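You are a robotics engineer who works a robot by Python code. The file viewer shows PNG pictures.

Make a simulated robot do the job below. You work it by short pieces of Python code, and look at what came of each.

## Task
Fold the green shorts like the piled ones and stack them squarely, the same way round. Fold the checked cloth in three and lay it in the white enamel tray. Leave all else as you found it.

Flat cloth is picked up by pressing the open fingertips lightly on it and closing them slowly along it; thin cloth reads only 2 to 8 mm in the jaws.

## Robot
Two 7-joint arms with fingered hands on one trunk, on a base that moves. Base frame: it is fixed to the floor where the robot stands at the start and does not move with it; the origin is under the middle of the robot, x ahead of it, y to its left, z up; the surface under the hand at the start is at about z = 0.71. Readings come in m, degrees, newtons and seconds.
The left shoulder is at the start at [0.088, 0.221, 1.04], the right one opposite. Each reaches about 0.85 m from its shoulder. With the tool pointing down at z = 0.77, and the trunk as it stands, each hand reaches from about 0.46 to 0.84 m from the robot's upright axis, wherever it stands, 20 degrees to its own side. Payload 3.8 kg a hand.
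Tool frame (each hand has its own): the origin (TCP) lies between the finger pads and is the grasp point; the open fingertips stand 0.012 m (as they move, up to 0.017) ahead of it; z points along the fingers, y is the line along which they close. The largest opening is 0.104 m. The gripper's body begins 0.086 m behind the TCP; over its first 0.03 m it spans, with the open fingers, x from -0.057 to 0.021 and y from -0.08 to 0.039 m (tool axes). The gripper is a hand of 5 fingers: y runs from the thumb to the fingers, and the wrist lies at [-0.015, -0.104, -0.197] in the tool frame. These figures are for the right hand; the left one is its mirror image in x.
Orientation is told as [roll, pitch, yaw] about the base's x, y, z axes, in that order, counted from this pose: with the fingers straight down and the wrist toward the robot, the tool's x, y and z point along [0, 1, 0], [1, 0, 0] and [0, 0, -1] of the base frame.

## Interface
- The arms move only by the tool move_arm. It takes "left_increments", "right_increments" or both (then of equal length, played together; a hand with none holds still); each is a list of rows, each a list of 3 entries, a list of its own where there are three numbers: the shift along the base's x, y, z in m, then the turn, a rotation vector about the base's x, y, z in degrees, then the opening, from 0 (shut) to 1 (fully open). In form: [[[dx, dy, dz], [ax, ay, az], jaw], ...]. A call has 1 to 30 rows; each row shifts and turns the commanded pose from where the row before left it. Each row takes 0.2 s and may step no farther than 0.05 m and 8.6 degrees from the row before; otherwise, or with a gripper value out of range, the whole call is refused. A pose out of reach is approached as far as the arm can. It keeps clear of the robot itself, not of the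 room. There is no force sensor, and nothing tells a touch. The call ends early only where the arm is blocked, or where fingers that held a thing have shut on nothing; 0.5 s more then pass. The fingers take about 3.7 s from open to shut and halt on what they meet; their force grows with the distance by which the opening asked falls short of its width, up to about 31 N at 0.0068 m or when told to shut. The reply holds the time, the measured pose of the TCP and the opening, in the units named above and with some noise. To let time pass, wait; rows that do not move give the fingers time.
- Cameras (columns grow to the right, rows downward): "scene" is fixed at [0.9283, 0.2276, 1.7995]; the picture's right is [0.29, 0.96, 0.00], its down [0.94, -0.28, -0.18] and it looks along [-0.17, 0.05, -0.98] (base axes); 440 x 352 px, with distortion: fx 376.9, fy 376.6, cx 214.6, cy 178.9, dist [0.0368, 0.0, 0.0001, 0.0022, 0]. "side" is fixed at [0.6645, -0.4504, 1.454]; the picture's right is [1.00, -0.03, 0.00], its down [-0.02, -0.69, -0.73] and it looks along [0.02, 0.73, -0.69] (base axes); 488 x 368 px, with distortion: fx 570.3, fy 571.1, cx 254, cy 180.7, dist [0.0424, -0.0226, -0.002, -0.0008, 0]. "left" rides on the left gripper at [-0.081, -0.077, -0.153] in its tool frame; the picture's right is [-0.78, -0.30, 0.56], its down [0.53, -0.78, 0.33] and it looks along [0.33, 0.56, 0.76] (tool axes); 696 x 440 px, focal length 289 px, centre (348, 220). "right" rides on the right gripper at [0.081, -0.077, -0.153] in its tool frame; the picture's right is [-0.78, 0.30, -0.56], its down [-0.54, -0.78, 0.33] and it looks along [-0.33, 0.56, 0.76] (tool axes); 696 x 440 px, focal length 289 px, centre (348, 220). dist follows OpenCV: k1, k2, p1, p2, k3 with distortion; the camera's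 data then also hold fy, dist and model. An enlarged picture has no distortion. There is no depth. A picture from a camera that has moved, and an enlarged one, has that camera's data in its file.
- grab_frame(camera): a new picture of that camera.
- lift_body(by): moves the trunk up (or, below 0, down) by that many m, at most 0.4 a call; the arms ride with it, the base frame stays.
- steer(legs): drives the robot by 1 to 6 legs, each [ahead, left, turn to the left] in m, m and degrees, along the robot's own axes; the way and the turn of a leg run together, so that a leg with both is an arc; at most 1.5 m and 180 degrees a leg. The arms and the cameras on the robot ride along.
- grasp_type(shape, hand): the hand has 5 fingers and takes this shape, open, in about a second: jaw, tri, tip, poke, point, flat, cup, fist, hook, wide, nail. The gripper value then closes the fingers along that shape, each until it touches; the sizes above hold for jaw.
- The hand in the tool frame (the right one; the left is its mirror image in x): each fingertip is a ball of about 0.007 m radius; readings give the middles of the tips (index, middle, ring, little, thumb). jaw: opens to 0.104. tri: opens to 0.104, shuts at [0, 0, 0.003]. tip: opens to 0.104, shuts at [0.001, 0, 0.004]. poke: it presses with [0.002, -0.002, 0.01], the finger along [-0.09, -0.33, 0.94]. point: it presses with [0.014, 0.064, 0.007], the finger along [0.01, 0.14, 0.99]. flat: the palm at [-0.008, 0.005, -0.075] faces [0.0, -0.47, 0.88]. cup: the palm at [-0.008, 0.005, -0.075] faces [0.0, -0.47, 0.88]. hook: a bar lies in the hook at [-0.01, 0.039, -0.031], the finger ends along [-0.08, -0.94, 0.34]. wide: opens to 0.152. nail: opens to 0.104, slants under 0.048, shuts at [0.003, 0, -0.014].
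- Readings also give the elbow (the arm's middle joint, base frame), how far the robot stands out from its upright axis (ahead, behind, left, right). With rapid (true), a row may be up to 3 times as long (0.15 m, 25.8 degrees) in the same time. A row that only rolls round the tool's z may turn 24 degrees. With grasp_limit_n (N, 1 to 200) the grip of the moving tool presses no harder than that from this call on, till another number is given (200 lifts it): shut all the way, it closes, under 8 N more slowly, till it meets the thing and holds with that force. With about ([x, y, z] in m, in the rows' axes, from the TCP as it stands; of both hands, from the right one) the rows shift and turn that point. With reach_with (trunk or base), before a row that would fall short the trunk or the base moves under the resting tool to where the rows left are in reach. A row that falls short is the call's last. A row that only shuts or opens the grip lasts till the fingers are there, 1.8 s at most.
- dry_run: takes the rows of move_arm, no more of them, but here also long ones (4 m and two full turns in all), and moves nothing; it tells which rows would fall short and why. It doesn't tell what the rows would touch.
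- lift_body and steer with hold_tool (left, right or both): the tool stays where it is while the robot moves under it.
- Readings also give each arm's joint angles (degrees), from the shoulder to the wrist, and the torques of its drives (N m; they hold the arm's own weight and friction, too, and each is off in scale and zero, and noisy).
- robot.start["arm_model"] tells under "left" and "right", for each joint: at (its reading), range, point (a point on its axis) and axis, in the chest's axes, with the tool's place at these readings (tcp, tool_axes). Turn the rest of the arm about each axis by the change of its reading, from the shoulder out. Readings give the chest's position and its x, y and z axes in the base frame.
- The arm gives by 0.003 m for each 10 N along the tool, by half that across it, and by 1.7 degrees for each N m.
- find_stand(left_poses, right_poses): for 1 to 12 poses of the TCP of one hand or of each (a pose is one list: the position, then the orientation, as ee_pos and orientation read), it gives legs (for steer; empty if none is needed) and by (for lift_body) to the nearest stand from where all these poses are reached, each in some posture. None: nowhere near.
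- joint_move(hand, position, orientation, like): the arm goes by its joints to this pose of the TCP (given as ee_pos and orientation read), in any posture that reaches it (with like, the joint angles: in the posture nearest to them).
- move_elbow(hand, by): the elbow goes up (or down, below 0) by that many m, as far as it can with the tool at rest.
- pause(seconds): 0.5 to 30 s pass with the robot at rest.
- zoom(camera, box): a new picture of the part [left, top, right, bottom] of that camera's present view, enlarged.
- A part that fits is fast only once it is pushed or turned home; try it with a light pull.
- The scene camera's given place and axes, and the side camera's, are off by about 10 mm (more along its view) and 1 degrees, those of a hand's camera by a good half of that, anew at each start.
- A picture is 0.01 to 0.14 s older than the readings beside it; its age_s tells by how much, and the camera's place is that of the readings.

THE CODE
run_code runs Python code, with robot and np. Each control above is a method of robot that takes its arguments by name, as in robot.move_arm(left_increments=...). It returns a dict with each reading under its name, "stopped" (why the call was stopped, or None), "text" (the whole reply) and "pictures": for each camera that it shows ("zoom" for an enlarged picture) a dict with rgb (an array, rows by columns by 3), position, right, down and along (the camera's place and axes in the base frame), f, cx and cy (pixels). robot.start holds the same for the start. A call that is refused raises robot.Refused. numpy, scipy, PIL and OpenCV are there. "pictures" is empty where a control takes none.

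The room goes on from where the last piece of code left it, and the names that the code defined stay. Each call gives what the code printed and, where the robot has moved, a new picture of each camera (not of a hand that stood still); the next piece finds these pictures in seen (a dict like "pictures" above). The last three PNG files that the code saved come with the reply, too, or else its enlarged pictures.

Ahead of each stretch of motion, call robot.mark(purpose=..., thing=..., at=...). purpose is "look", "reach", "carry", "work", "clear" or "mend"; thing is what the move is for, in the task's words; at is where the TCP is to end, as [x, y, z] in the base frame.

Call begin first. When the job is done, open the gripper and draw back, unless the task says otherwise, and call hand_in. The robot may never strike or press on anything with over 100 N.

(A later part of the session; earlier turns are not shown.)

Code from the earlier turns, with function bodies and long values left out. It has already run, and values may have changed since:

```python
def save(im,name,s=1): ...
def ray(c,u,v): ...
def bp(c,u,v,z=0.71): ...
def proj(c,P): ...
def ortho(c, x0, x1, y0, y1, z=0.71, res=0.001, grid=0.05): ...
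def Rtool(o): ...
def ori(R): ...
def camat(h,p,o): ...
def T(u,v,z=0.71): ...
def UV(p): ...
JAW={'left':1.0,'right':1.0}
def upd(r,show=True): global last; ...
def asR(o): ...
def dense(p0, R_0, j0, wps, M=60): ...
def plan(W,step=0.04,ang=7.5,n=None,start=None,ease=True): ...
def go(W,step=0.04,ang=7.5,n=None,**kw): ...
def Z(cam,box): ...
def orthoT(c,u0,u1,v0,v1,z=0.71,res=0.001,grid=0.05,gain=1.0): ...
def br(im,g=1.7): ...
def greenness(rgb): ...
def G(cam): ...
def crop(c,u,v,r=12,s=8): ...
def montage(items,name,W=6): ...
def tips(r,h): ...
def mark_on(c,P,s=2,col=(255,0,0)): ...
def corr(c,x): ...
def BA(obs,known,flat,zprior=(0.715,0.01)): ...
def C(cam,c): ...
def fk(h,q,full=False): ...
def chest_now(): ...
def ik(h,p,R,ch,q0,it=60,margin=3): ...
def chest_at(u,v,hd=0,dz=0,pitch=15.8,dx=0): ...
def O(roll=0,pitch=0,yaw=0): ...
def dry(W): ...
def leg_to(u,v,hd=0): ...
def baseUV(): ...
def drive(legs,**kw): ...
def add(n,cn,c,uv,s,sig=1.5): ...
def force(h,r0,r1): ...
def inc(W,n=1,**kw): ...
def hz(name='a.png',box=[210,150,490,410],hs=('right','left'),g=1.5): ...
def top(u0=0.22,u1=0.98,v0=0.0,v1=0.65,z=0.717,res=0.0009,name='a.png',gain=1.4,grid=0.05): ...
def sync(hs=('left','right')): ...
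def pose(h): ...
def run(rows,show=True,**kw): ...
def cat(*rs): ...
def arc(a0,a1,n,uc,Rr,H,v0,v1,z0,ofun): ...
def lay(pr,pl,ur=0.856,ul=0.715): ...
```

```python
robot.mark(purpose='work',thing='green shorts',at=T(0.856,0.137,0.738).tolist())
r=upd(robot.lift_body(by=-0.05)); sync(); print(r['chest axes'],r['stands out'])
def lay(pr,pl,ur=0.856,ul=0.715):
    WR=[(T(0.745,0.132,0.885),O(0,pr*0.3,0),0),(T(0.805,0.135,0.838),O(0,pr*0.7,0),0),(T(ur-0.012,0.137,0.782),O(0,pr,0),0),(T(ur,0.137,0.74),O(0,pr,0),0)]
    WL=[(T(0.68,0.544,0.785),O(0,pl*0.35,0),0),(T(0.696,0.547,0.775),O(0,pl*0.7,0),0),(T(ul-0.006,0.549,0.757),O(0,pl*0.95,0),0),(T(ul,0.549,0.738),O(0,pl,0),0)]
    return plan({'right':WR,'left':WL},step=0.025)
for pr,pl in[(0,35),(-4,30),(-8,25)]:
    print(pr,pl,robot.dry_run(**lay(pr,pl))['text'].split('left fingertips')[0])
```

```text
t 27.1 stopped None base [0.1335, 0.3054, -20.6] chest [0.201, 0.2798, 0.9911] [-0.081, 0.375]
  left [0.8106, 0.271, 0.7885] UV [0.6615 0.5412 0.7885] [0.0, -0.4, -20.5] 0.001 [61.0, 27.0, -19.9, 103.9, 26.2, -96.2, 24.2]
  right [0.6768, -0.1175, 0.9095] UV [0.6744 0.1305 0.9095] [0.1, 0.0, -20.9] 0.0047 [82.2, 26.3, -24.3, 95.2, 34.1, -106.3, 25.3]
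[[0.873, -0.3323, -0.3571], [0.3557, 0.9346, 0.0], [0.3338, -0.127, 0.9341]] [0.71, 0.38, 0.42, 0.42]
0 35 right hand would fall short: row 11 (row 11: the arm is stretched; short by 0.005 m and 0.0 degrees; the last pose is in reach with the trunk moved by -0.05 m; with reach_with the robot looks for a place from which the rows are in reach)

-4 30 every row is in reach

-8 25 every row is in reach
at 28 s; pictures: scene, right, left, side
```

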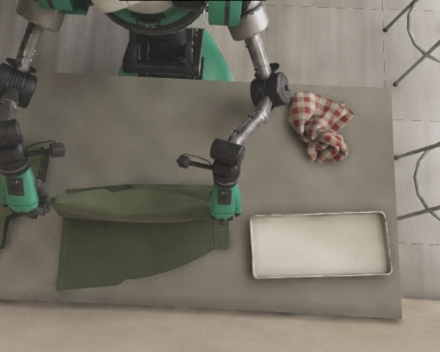

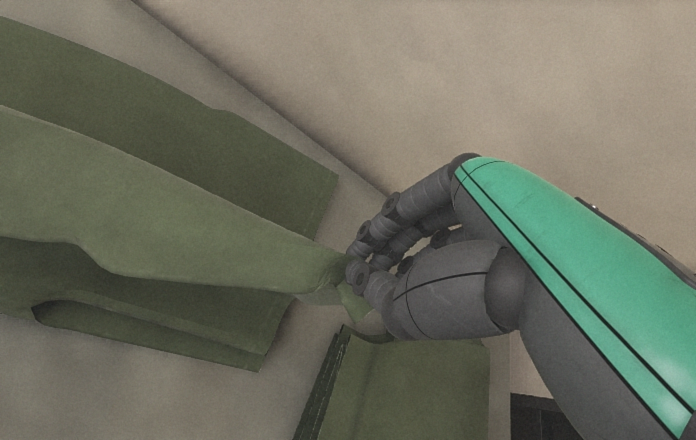

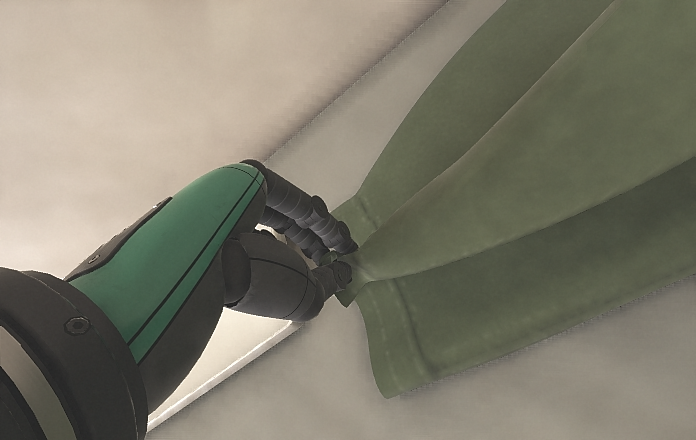

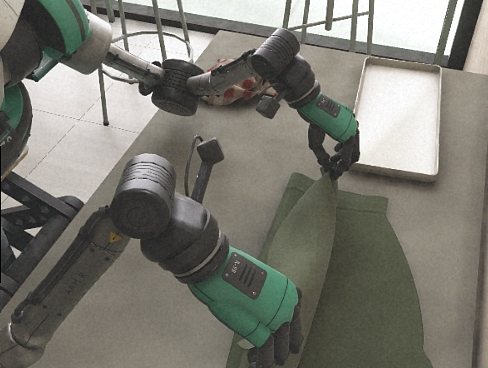

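```python
rows=lay(-3,33); print(robot.dry_run(**rows)['text'].split('left fingertips')[0])
r=run(rows); _=top(0.5,0.98,0.0,0.65,z=0.722,res=0.0007)
```

```text
every row is in reach

t 31.0 stopped None base [0.1335, 0.3054, -20.6] chest [0.2015, 0.2796, 0.9909] [-0.081, 0.375]
  left [0.8636, 0.259, 0.736] UV [0.7153 0.5488 0.736 ] [0.2, 32.9, -20.9] 0.001 [92.7, 10.1, -28.2, 35.5, 29.9, -98.7, 7.3]
  right [0.8487, -0.1757, 0.7386] UV [0.8558 0.1371 0.7386] [-0.2, -2.9, -20.5] 0.0043 [94.7, 6.3, -30.9, 26.4, 25.9, -56.7, 8.5]
at 31 s; pictures: scene, right, left, side, a.png
```

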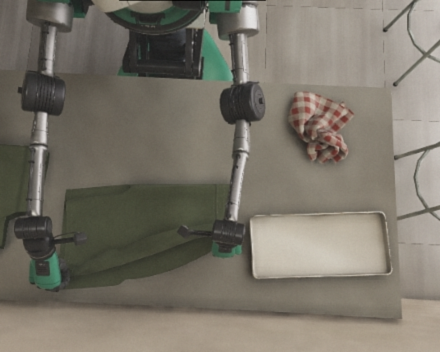

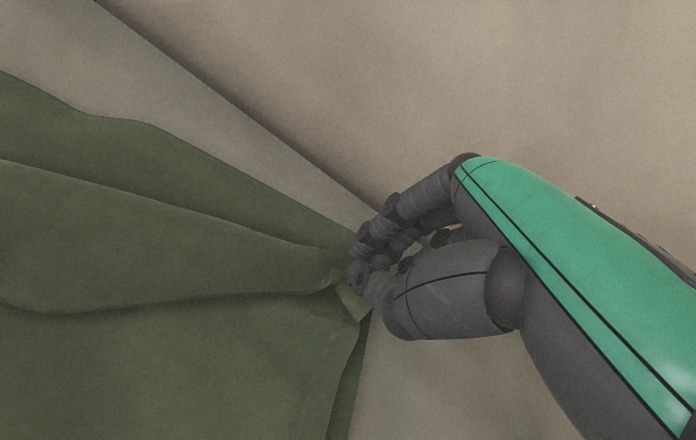

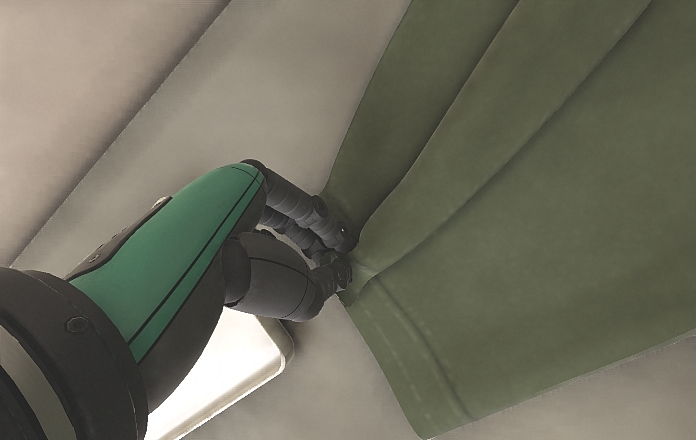

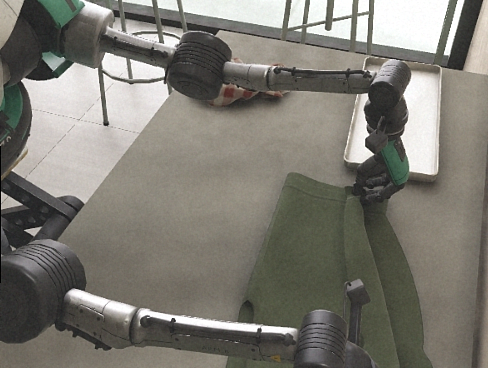

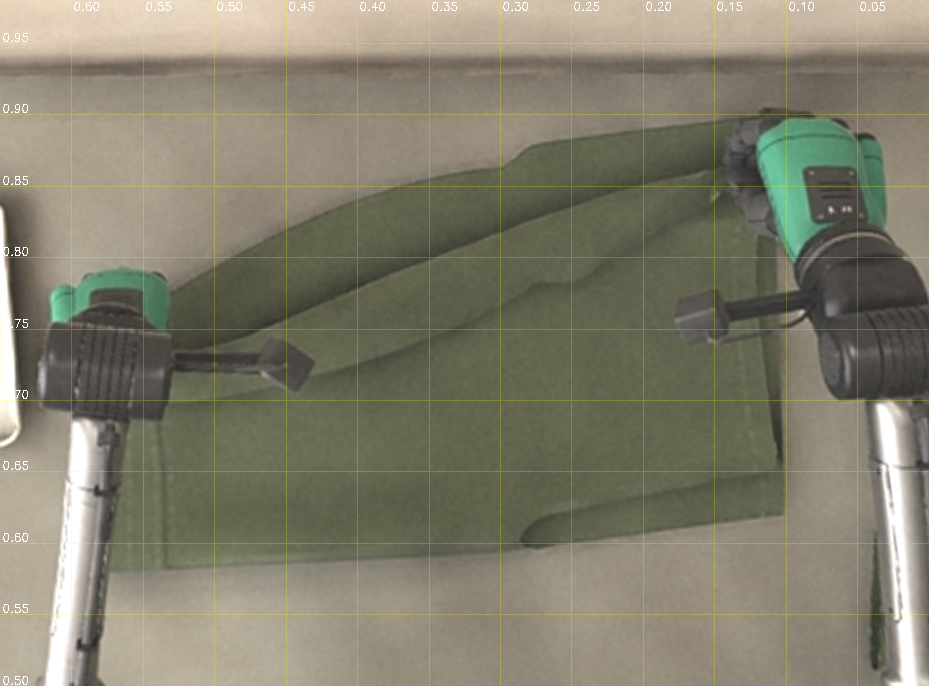

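```python
WR=[(T(0.815,0.134,0.815),O(0,0,0),0),(T(0.765,0.131,0.885),O(0,5,0),0)]
WL=[(T(0.69,0.547,0.772),O(0,33,0),0),(T(0.657,0.545,0.803),O(0,30,0),0)]
r1=plan({'right':WR,'left':WL},step=0.03)
WR2=[(T(0.80,0.130,0.835),O(0,4,0),0),(T(0.824,0.129,0.78),O(0,3,0),0),(T(0.832,0.129,0.737),O(0,3,0),0)]
WL2=[(T(0.677,0.545,0.782),O(0,33,0),0),(T(0.689,0.545,0.757),O(0,36,0),0),(T(0.694,0.545,0.738),O(0,38,0),0)]
r2=plan({'right':WR2,'left':WL2},step=0.025,start={'right':(WR[-1][0],WR[-1][1]),'left':(WL[-1][0],WL[-1][1])})
rows=cat(r1,r2); d=robot.dry_run(**rows)['text'].split('left fingertips')[0]; print(d)
if 'every row' in d:
    robot.mark(purpose='mend',thing='green shorts',at=WR2[-1][0].tolist())
    r=run(rows); _=top(0.5,0.98,0.0,0.65,z=0.722,res=0.0007)
```

```text
every row is in reach

t 34.6 stopped None base [0.1335, 0.3054, -20.6] chest [0.2015, 0.2796, 0.991] [-0.081, 0.375]
  left [0.8427, 0.2628, 0.7358] UV [0.6945 0.5449 0.7358] [0.4, 37.7, -20.7] 0.001 [92.3, 11.4, -32.2, 37.5, 34.7, -103.4, 9.4]
  right [0.8236, -0.175, 0.7354] UV [0.8321 0.1289 0.7354] [0.1, 3.3, -20.7] 0.003 [93.8, 8.0, -30.6, 29.9, 27.3, -65.0, 8.2]
at 35 s; pictures: scene, right, left, side, a.png
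```

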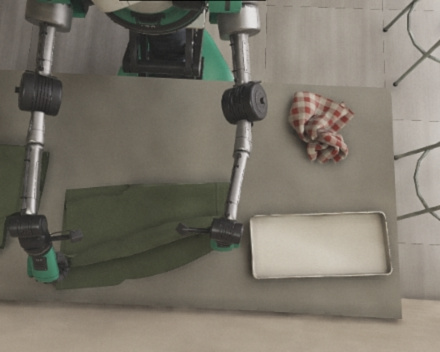

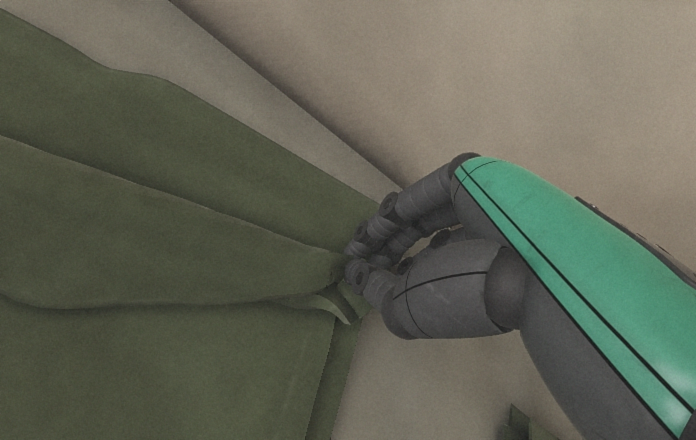

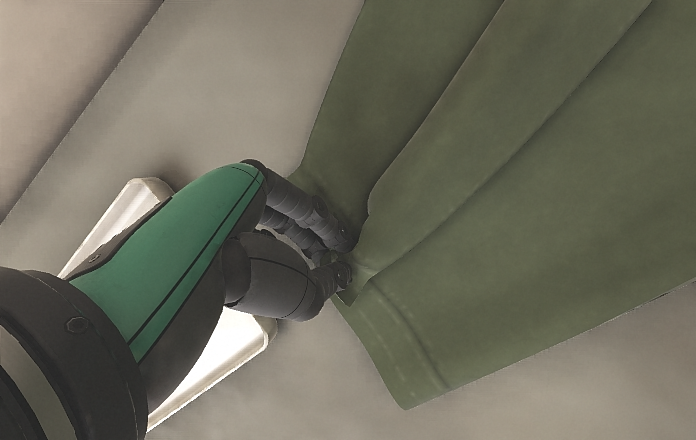

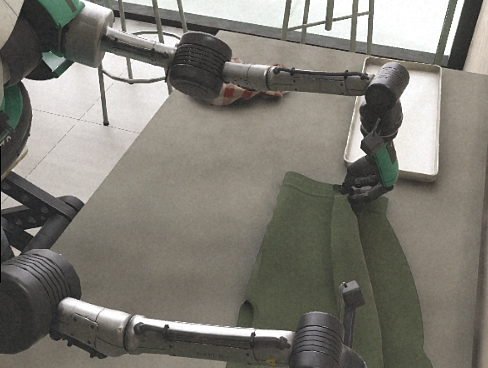

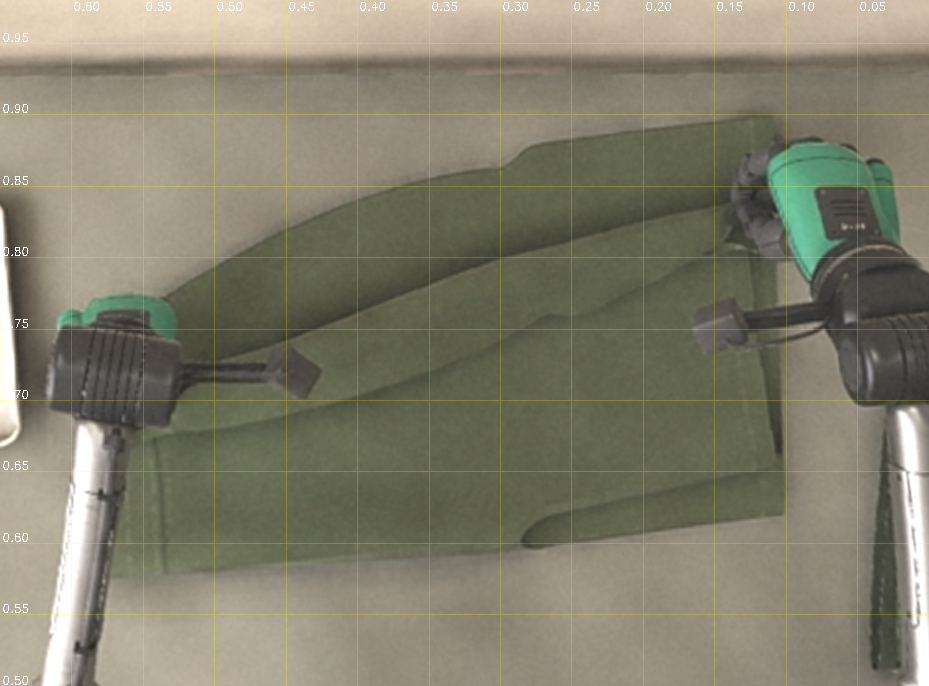

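```python
WR=[(T(0.785,0.128,0.85),O(0,0,0),0),(T(0.70,0.126,0.935),O(0,-6,0),0),(T(0.612,0.124,0.968),O(0,-14,0),0)]
WL=[(T(0.668,0.544,0.79),O(0,25,0),0),(T(0.625,0.542,0.832),O(0,10,0),0),(T(0.582,0.541,0.846),O(0,0,0),0)]
r1=plan({'right':WR,'left':WL},step=0.03)
d=robot.dry_run(**r1)['text'].split('left fingertips')[0]; print(d)
if 'every row' in d:
    robot.mark(purpose='mend',thing='green shorts',at=WR[-1][0].tolist())
    r=run(r1)
```

```text
every row is in reach

t 37.6 stopped None base [0.1335, 0.3054, -20.6] chest [0.2016, 0.2796, 0.9913] [-0.081, 0.375]
  left [0.736, 0.2985, 0.844] UV [0.582  0.5404 0.844 ] [0.2, 0.1, -20.9] 0.0008 [66.0, 43.8, -25.4, 121.2, 44.2, -103.3, 39.6]
  right [0.6162, -0.1021, 0.965] UV [0.6123 0.1234 0.965 ] [0.0, -14.1, -20.8] 0.0027 [77.8, 35.5, -19.6, 118.3, 37.2, -107.1, 32.7]
at 38 s; pictures: scene, right, left, side
```

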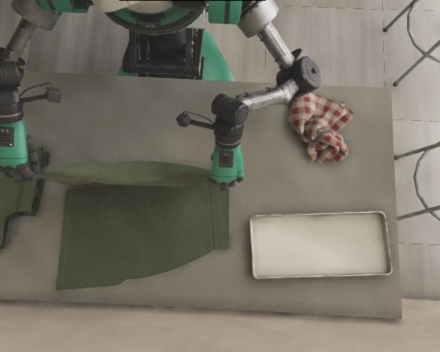

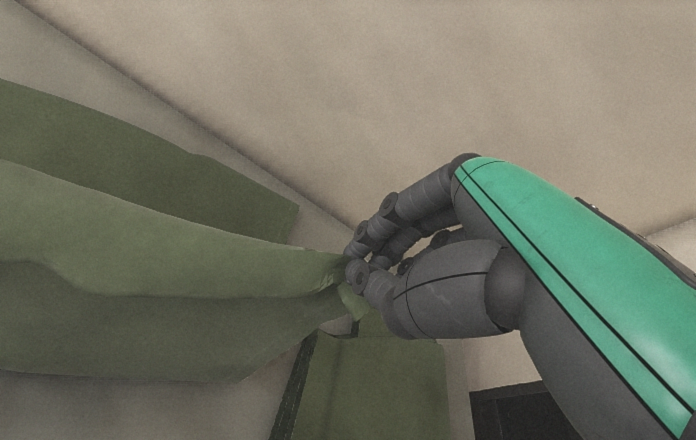

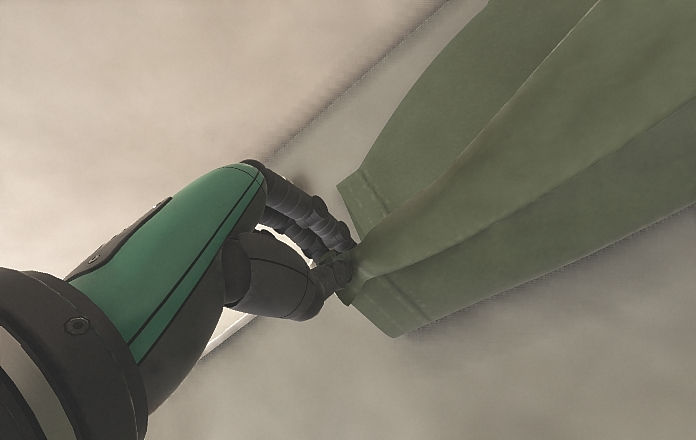

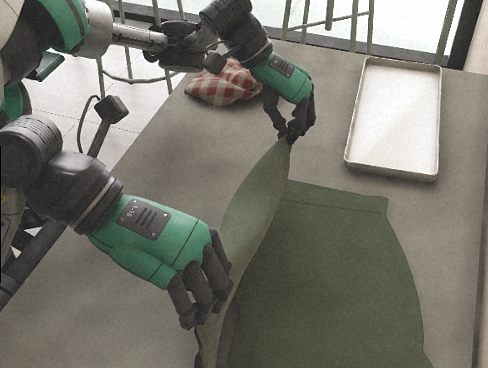

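```python
c=C('right',seen['right'])
for z in(0.718,0.73,0.745): print(z,UV(bp(c,236,383,z)))
print(proj(c,[T(0.62,0.102,0.716),T(0.582,0.281,0.716)]))
save(br(Z('right',[0,280,320,440]),1.8),'a.png',1.5)
save(br(Z('side',[170,250,300,368]),1.5),'b.png',1.5)
save(br(Z('scene',[30,140,150,220]),1.7),'c.png',2)
```

```text
0.718 [0.601  0.0968 0.718 ]
0.73 [0.598  0.1003 0.73  ]
0.745 [0.5944 0.1046 0.745 ]
[[238.2964 363.986 ]
 [ 30.1263 334.8217]]
at 40 s; pictures: a.png, b.png, c.png
```

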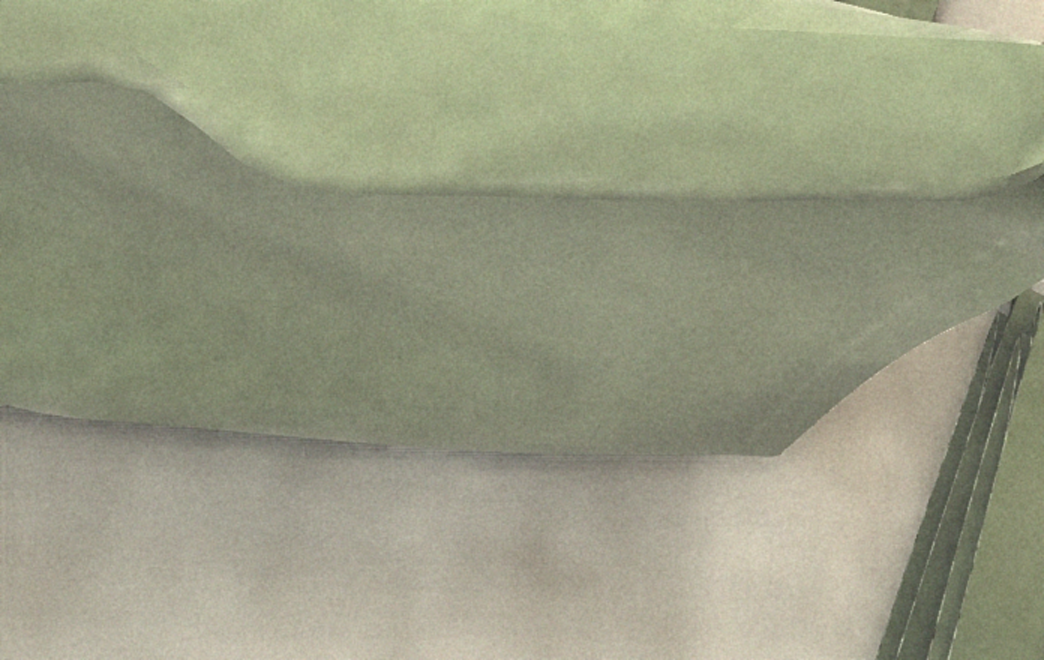

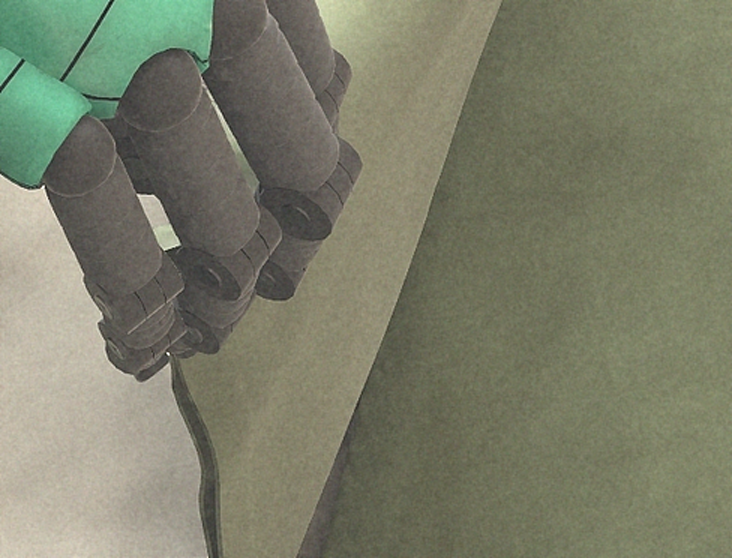

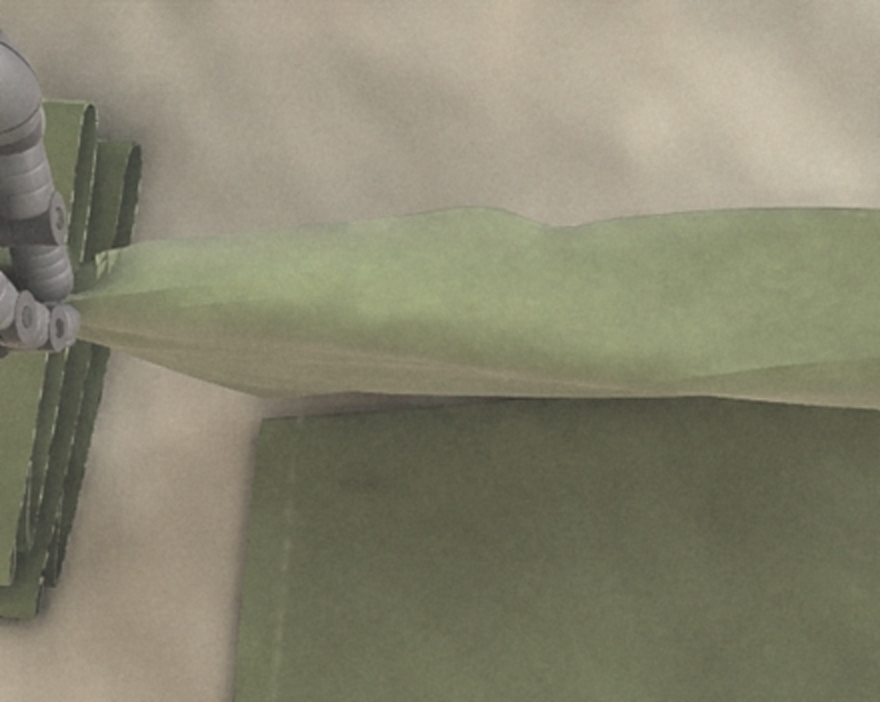

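```python
WR=[(T(0.633,0.123,0.956),O(0,-12,0),0),(T(0.685,0.124,0.898),O(0,-7,0),0),(T(0.745,0.125,0.84),O(0,-2,0),0),(T(0.803,0.126,0.783),O(0,2,0),0),(T(0.842,0.127,0.738),O(0,1,0),0)]
WL=[(T(0.588,0.541,0.838),O(0,2,0),0),(T(0.612,0.542,0.812),O(0,11,0),0),(T(0.642,0.543,0.785),O(0,21,0),0),(T(0.673,0.544,0.759),O(0,31,0),0),(T(0.694,0.545,0.739),O(0,36,0),0)]
r1=plan({'right':WR,'left':WL},step=0.022)
d=robot.dry_run(**r1)['text'].split('left fingertips')[0]; print(d)
if 'every row' in d:
    robot.mark(purpose='work',thing='green shorts',at=WR[-1][0].tolist())
    r=run(r1); _=top(0.5,0.98,0.0,0.65,z=0.722,res=0.0007)
```

```text
every row is in reach

t 43.3 stopped None base [0.1335, 0.3055, -20.6] chest [0.2014, 0.2798, 0.9913] [-0.081, 0.375]
  left [0.8427, 0.2623, 0.7366] UV [0.6946 0.5445 0.7366] [-0.1, 36.0, -21.0] 0.0008 [92.5, 15.7, -41.1, 42.1, 44.6, -101.5, 13.1]
  right [0.8327, -0.1799, 0.7359] UV [0.8423 0.1275 0.7359] [0.2, 1.3, -20.6] 0.0027 [95.7, 7.5, -33.0, 25.8, 29.7, -60.8, 7.4]
at 43 s; pictures: scene, right, left, side, a.png
```

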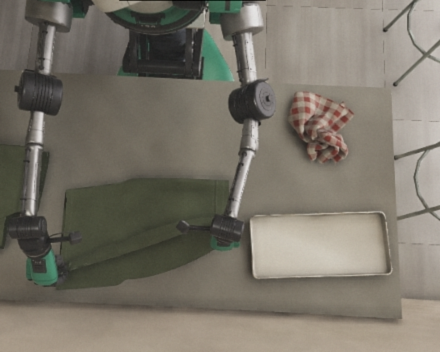

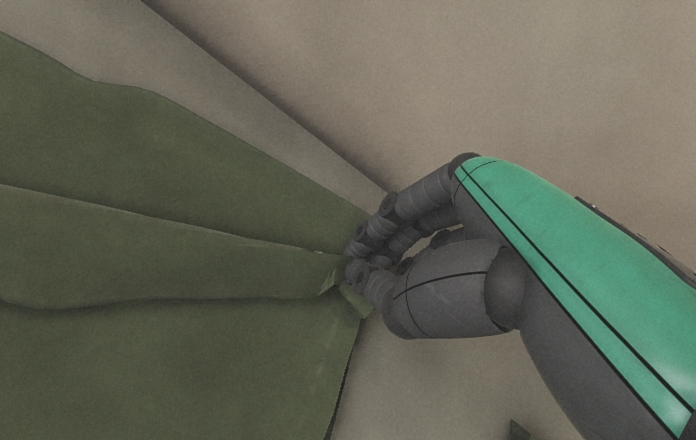

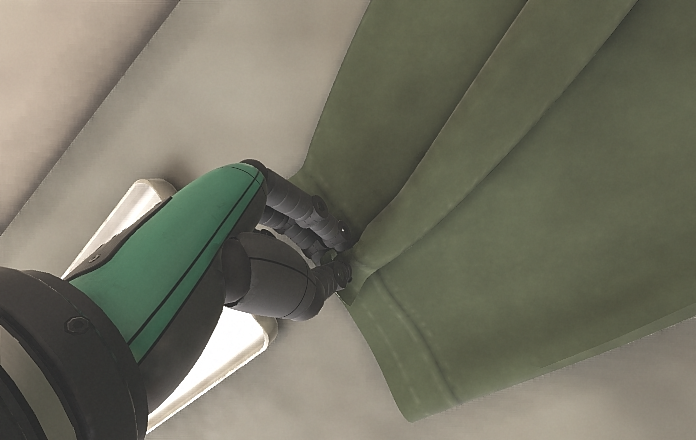

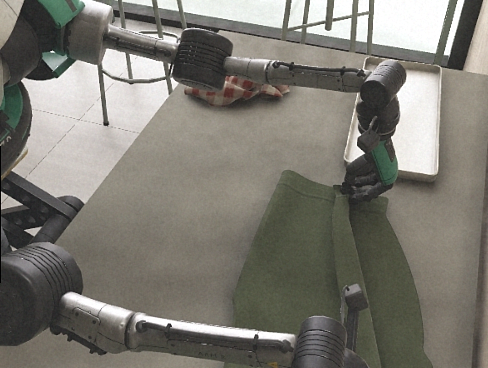

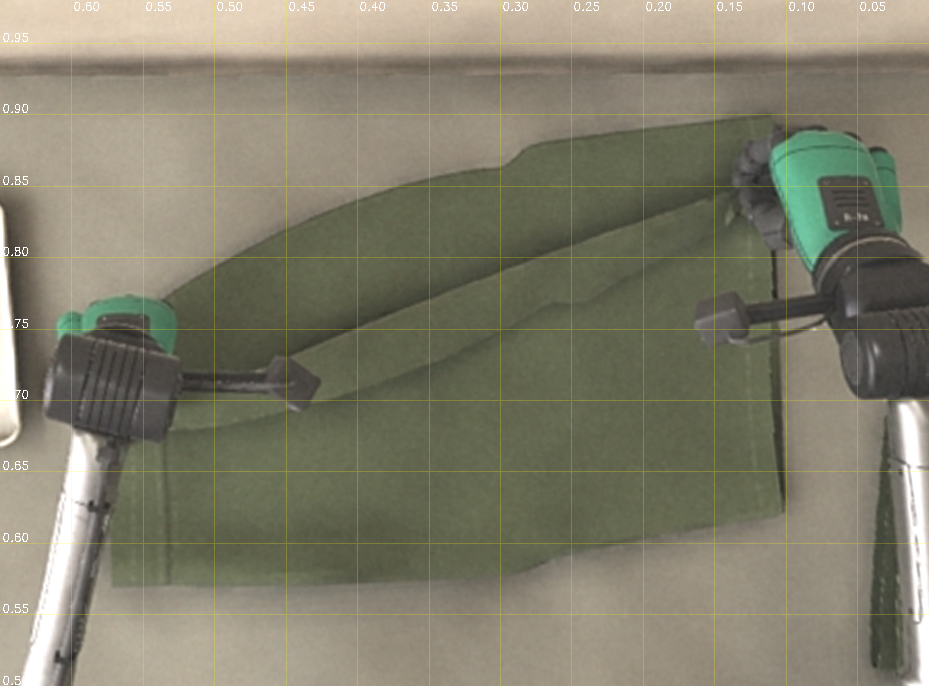

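```python
WR=[(T(0.848,0.127,0.74),O(0,-2,0),0.14),(T(0.858,0.127,0.746),O(0,-6,0),0.28),(T(0.864,0.124,0.775),O(0,-8,0),0.36),(T(0.835,0.115,0.83),O(0,-8,0),0.4)]
WL=[(T(0.701,0.545,0.743),O(0,32,0),0.14),(T(0.712,0.545,0.752),O(0,26,0),0.28),(T(0.725,0.548,0.778),O(0,18,0),0.36),(T(0.70,0.55,0.83),O(0,8,0),0.4)]
def byrow(W,ns):
    out=[];st={h:pose(h) for h in W}; J0=dict(JAW)
    for i,n in enumerate(ns):
        out.append(plan({h:[W[h][i]] for h in W},n=n,start=st,ease=False))
        for h in W: st[h]=(np.array(W[h][i][0]),asR(W[h][i][1])); JAW[h]=W[h][i][2]
    JAW.update(J0); return cat(*out)
r1=byrow({'right':WR,'left':WL},[3,3,2,3])
d=robot.dry_run(**r1)['text'].split('left fingertips')[0]; print(d)
if 'every row' in d:
    robot.mark(purpose='clear',thing='green shorts',at=WR[-1][0].tolist())
    r=run(r1); _=top(0.5,0.98,0.0,0.65,z=0.722,res=0.0007)
```

```text
every row is in reach

t 46.6 stopped None base [0.1335, 0.3054, -20.6] chest [0.2016, 0.2796, 0.992] [-0.081, 0.375]
  left [0.8499, 0.2655, 0.8283] UV [0.7002 0.55   0.8283] [0.2, 8.1, -20.7] 0.0408 [83.1, 31.3, -35.7, 83.6, 42.5, -96.6, 26.1]
  right [0.8206, -0.19, 0.8285] UV [0.8346 0.1138 0.8285] [-0.1, -7.9, -20.7] 0.0415 [90.2, 17.9, -32.8, 54.4, 29.4, -69.7, 14.6]
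at 47 s; pictures: scene, right, left, side, a.png
```

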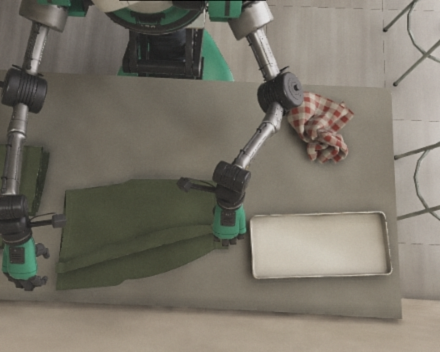

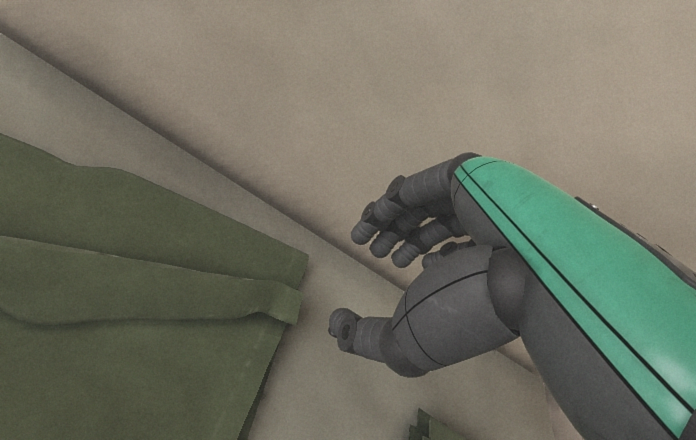

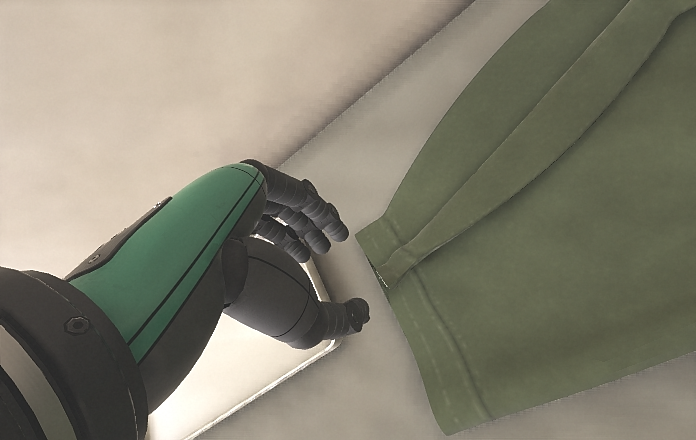

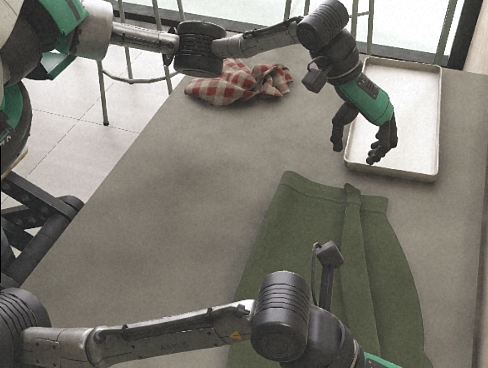

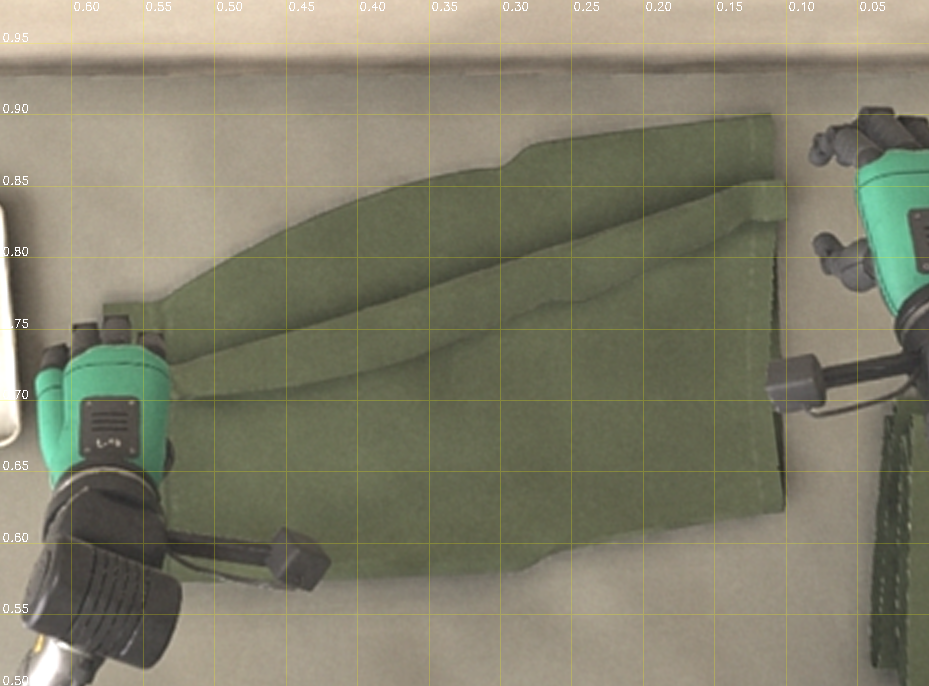

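```python
save(br(Z('side',[300,165,440,368]),1.4),'a.png',2)
save(br(Z('right',[120,220,340,370]),1.8),'b.png',1.5)
save(br(Z('left',[340,170,500,310]),1.3),'c.png',1.5)
```

```text
at 47 s; pictures: a.png, b.png, c.png
```

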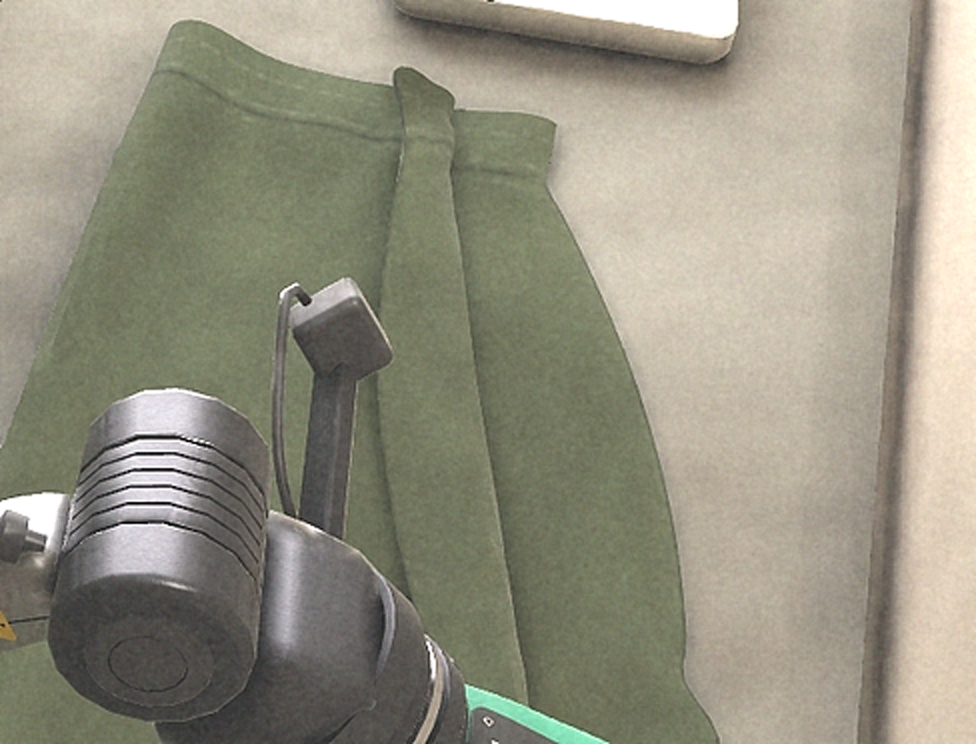

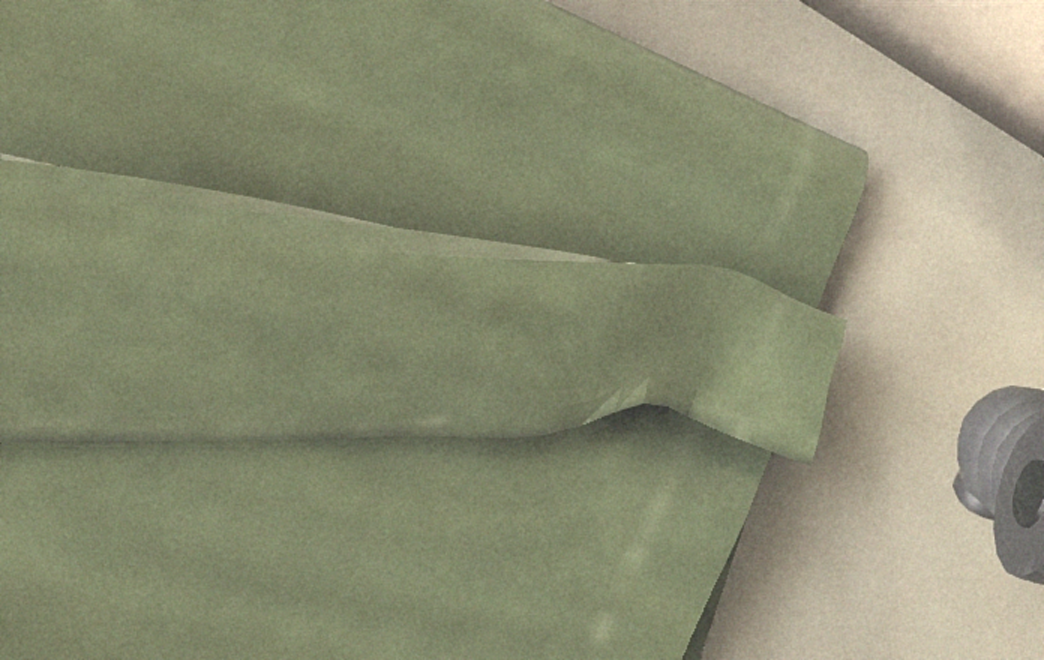

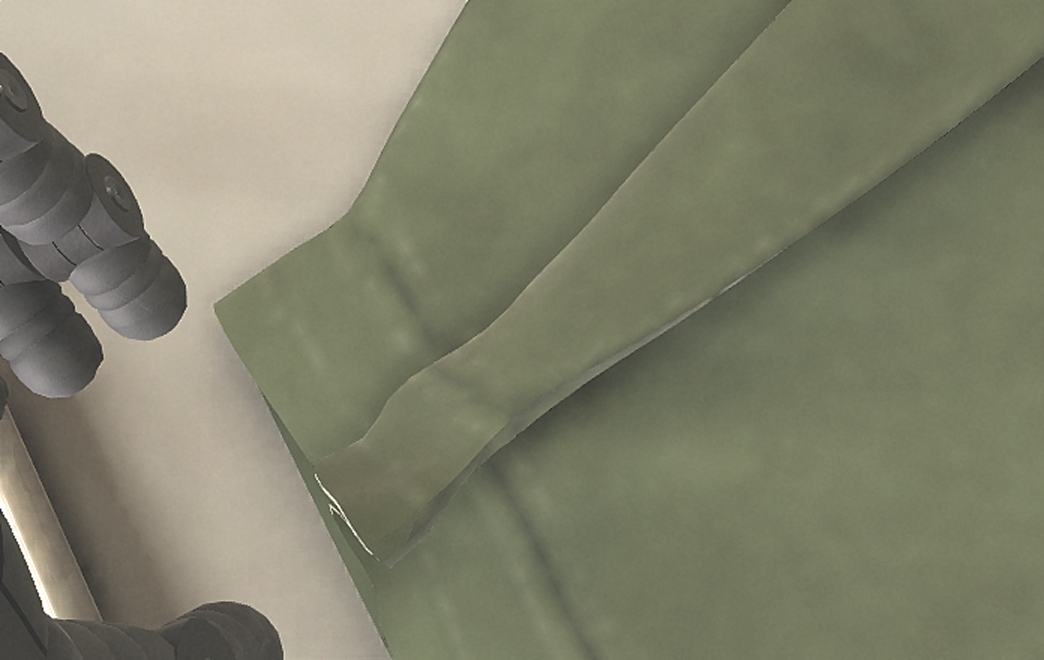

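```python
def tcp_for(h,tip_uv,z,R,idx=(0.011,0.059,0.004)):
    t=np.array(idx,float); 
    if h=='right': t[0]*=-1
    p=T(*tip_uv,z)-R@t; return p
Rb=O(0,5,17)
zr_,zl_=0.7335,0.7305   # tip centre heights
WR=[(tcp_for('right',(0.775,0.17),0.79,Rb),Rb,0.85),(tcp_for('right',(0.762,0.183),zr_+0.004,Rb),Rb,1),(tcp_for('right',(0.785,0.19),zr_,Rb),Rb,1),(tcp_for('right',(0.882,0.22),zr_,Rb),Rb,1)]
WL=[(tcp_for('left',(0.69,0.48),0.79,Rb),Rb,0.85),(tcp_for('left',(0.683,0.443),zl_+0.004,Rb),Rb,1),(tcp_for('left',(0.705,0.45),zl_,Rb),Rb,1),(tcp_for('left',(0.812,0.483),zl_,Rb),Rb,1)]
r1=byrow({'right':WR,'left':WL},[7,4,2,8])
d=robot.dry_run(**r1)['text'].split('left fingertips')[0]; print(d)
if 'every row' in d:
    robot.mark(purpose='work',thing='green shorts',at=WR[-1][0].tolist())
    r=run(r1); _=top(0.5,0.98,0.0,0.65,z=0.722,res=0.0007)
```

```text
every row is in reach

t 51.4 stopped None base [0.1335, 0.3054, -20.6] chest [0.2015, 0.2793, 0.9911] [-0.081, 0.375]
  left [0.8716, 0.1559, 0.7386] UV [0.7594 0.4553 0.7386] [0.4, 4.9, -3.9] 0.0983 [84.2, 13.4, -45.9, 64.0, 24.0, -86.2, 47.3]
  right [0.8448, -0.0936, 0.7411] UV [0.823  0.2125 0.7411] [-0.2, 5.1, -3.8] 0.1017 [100.5, -0.5, -34.5, 17.7, 37.6, -62.5, -7.5]
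at 51 s; pictures: scene, right, left, side, a.png
```

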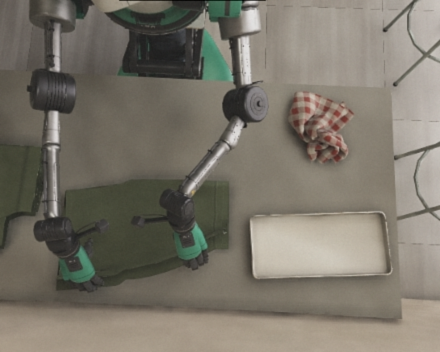

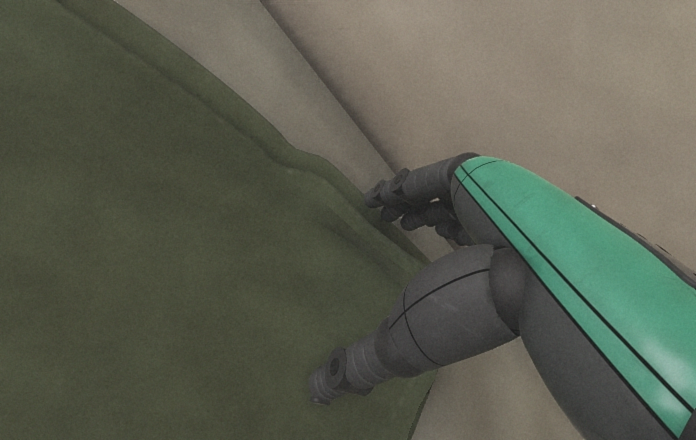

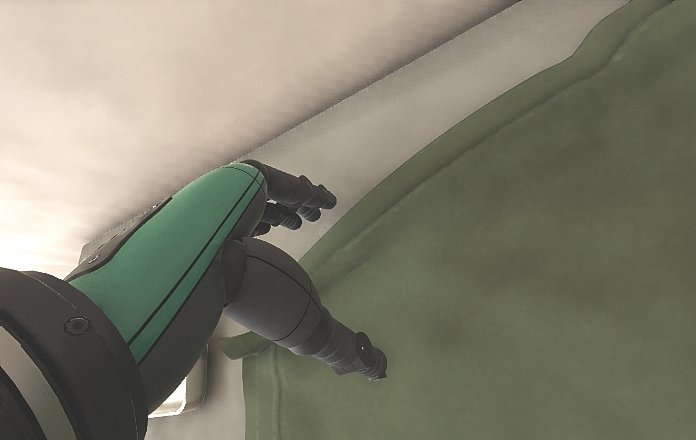

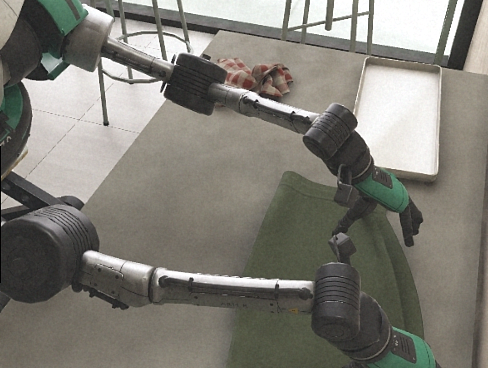

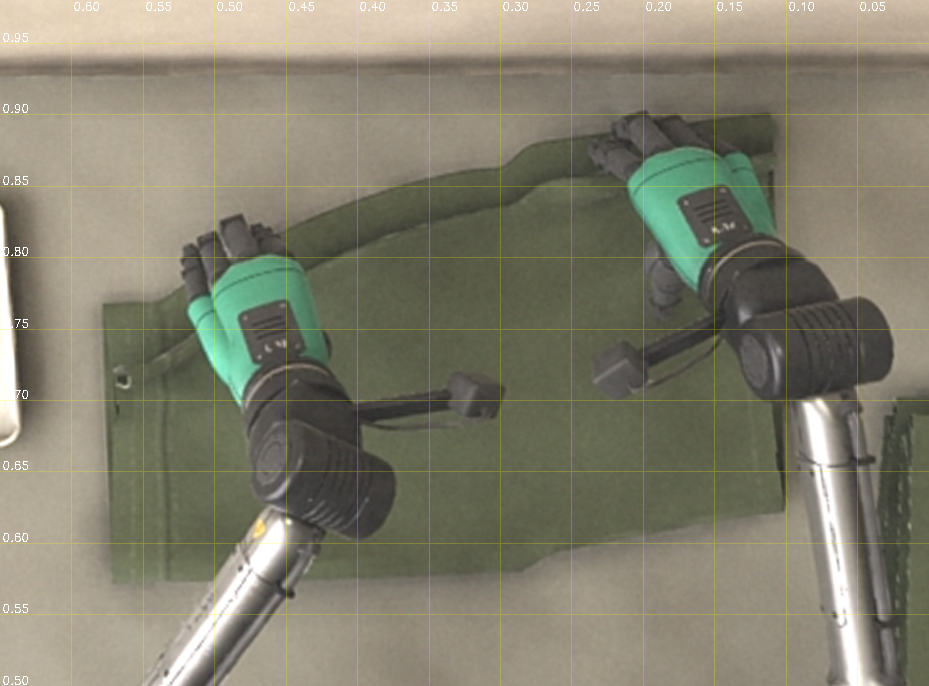

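```python
save(br(Z('left',[190,250,350,400]),1.4),'a.png',1.5)
save(br(Z('scene',[180,200,250,270]),1.7),'b.png',2)
save(br(Z('scene',[40,240,130,305]),1.7),'c.png',2)
```

```text
at 51 s; pictures: a.png, b.png, c.png
```

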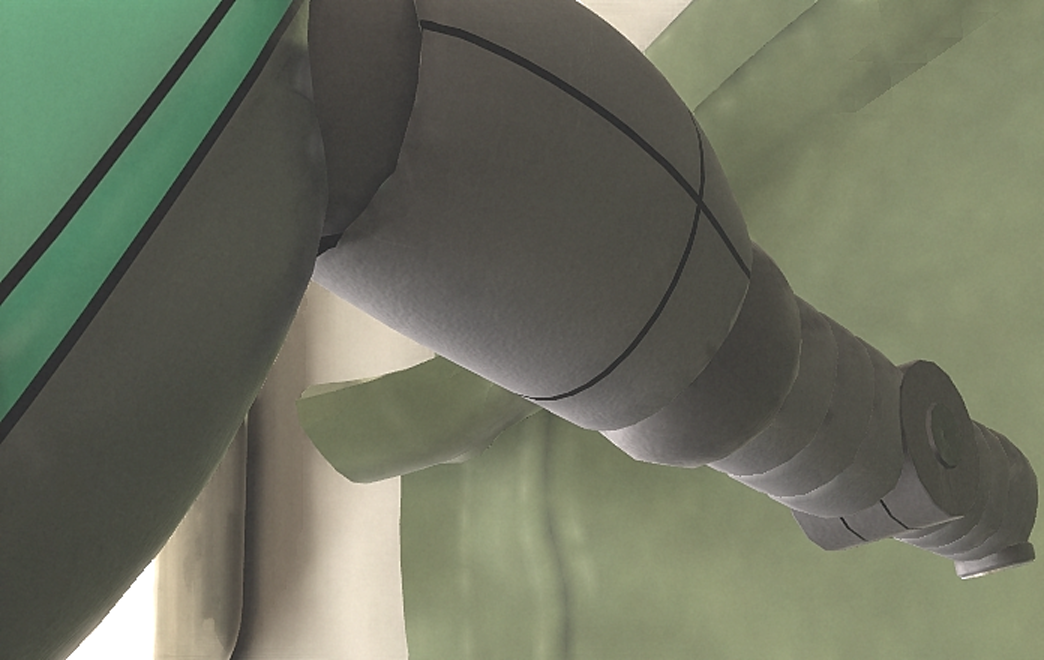

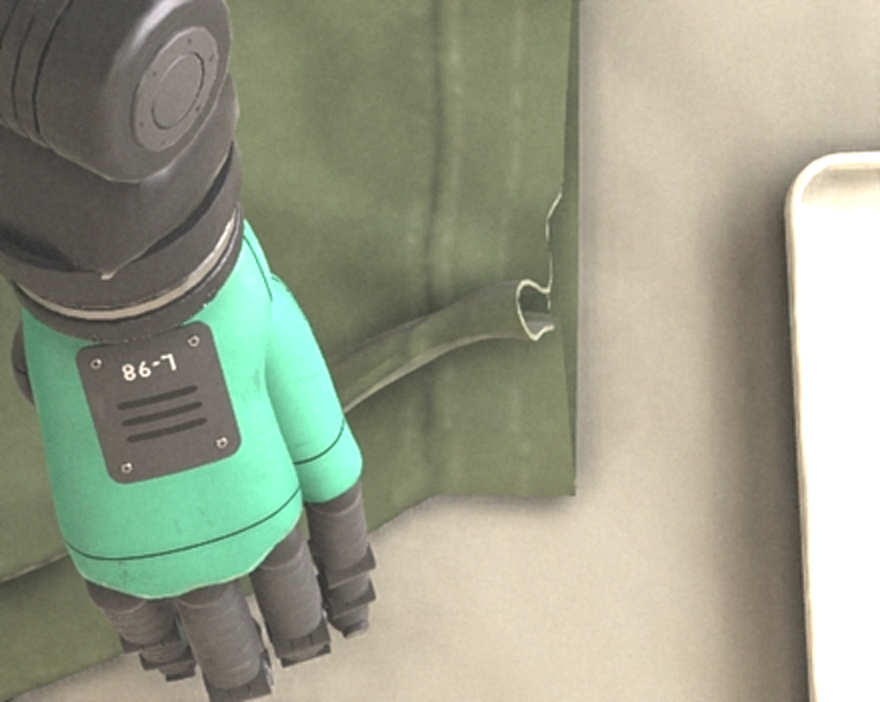

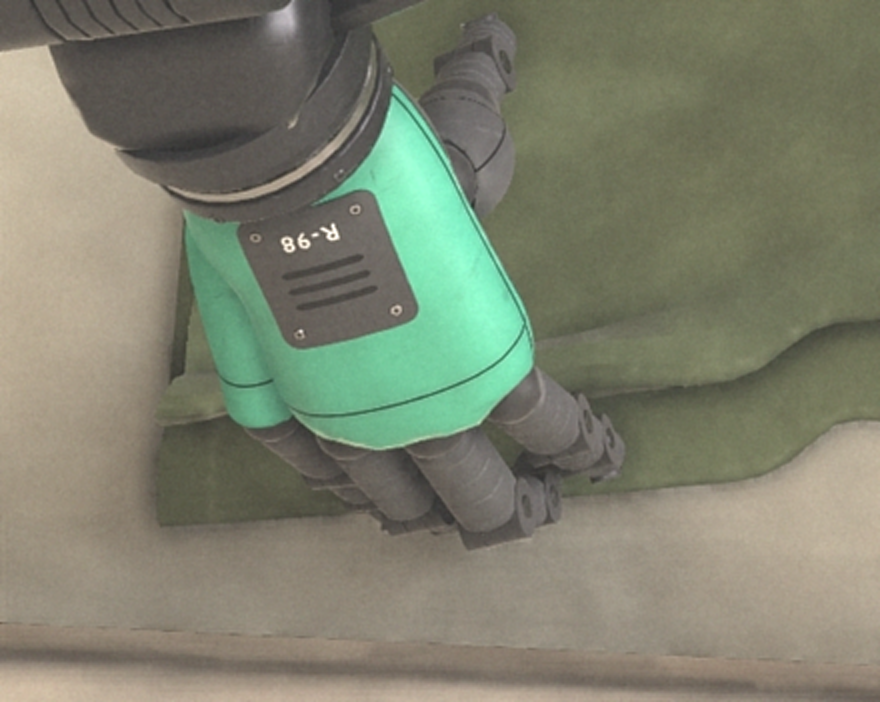

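```python
Rb2=O(0,4,4)
WR=[(tcp_for('right',(0.855,0.20),0.775,Rb),Rb,1),(tcp_for('right',(0.812,0.14),0.762,Rb2),Rb2,1),(tcp_for('right',(0.812,0.127),zr_+0.001,Rb2),Rb2,1),(tcp_for('right',(0.886,0.13),zr_-0.003,Rb2),Rb2,1)]
WL=[(tcp_for('left',(0.76,0.485),0.78,Rb),Rb,1),(tcp_for('left',(0.672,0.53),0.77,Rb2),Rb2,1),(tcp_for('left',(0.668,0.556),zl_+0.002,Rb2),Rb2,1),(tcp_for('left',(0.756,0.56),zl_-0.002,Rb2),Rb2,1)]
r1=byrow({'right':WR,'left':WL},[3,4,3,8])
d=robot.dry_run(**r1)['text'].split('left fingertips')[0]; print(d)
if 'every row' in d:
    robot.mark(purpose='work',thing='green shorts',at=WR[-1][0].tolist())
    r=run(r1); _=top(0.5,0.98,0.0,0.65,z=0.722,res=0.0007)
    hz('b.png',[230,120,470,360])
```

```text
every row is in reach

t 55.5 stopped None base [0.1335, 0.3054, -20.6] chest [0.2014, 0.2795, 0.9912] [-0.081, 0.375]
  left [0.8466, 0.262, 0.7351] UV [0.6984 0.5456 0.7351] [0.6, 4.1, -17.1] 0.0983 [71.2, 34.5, -38.8, 89.6, 35.6, -84.9, 34.1]
  right [0.8221, -0.1666, 0.737] UV [0.8277 0.1362 0.737 ] [-0.1, 4.2, -16.4] 0.1017 [94.6, 9.0, -34.9, 30.3, 33.6, -65.6, 4.6]
at 55 s; pictures: scene, right, left, side, a.png, b.png
```

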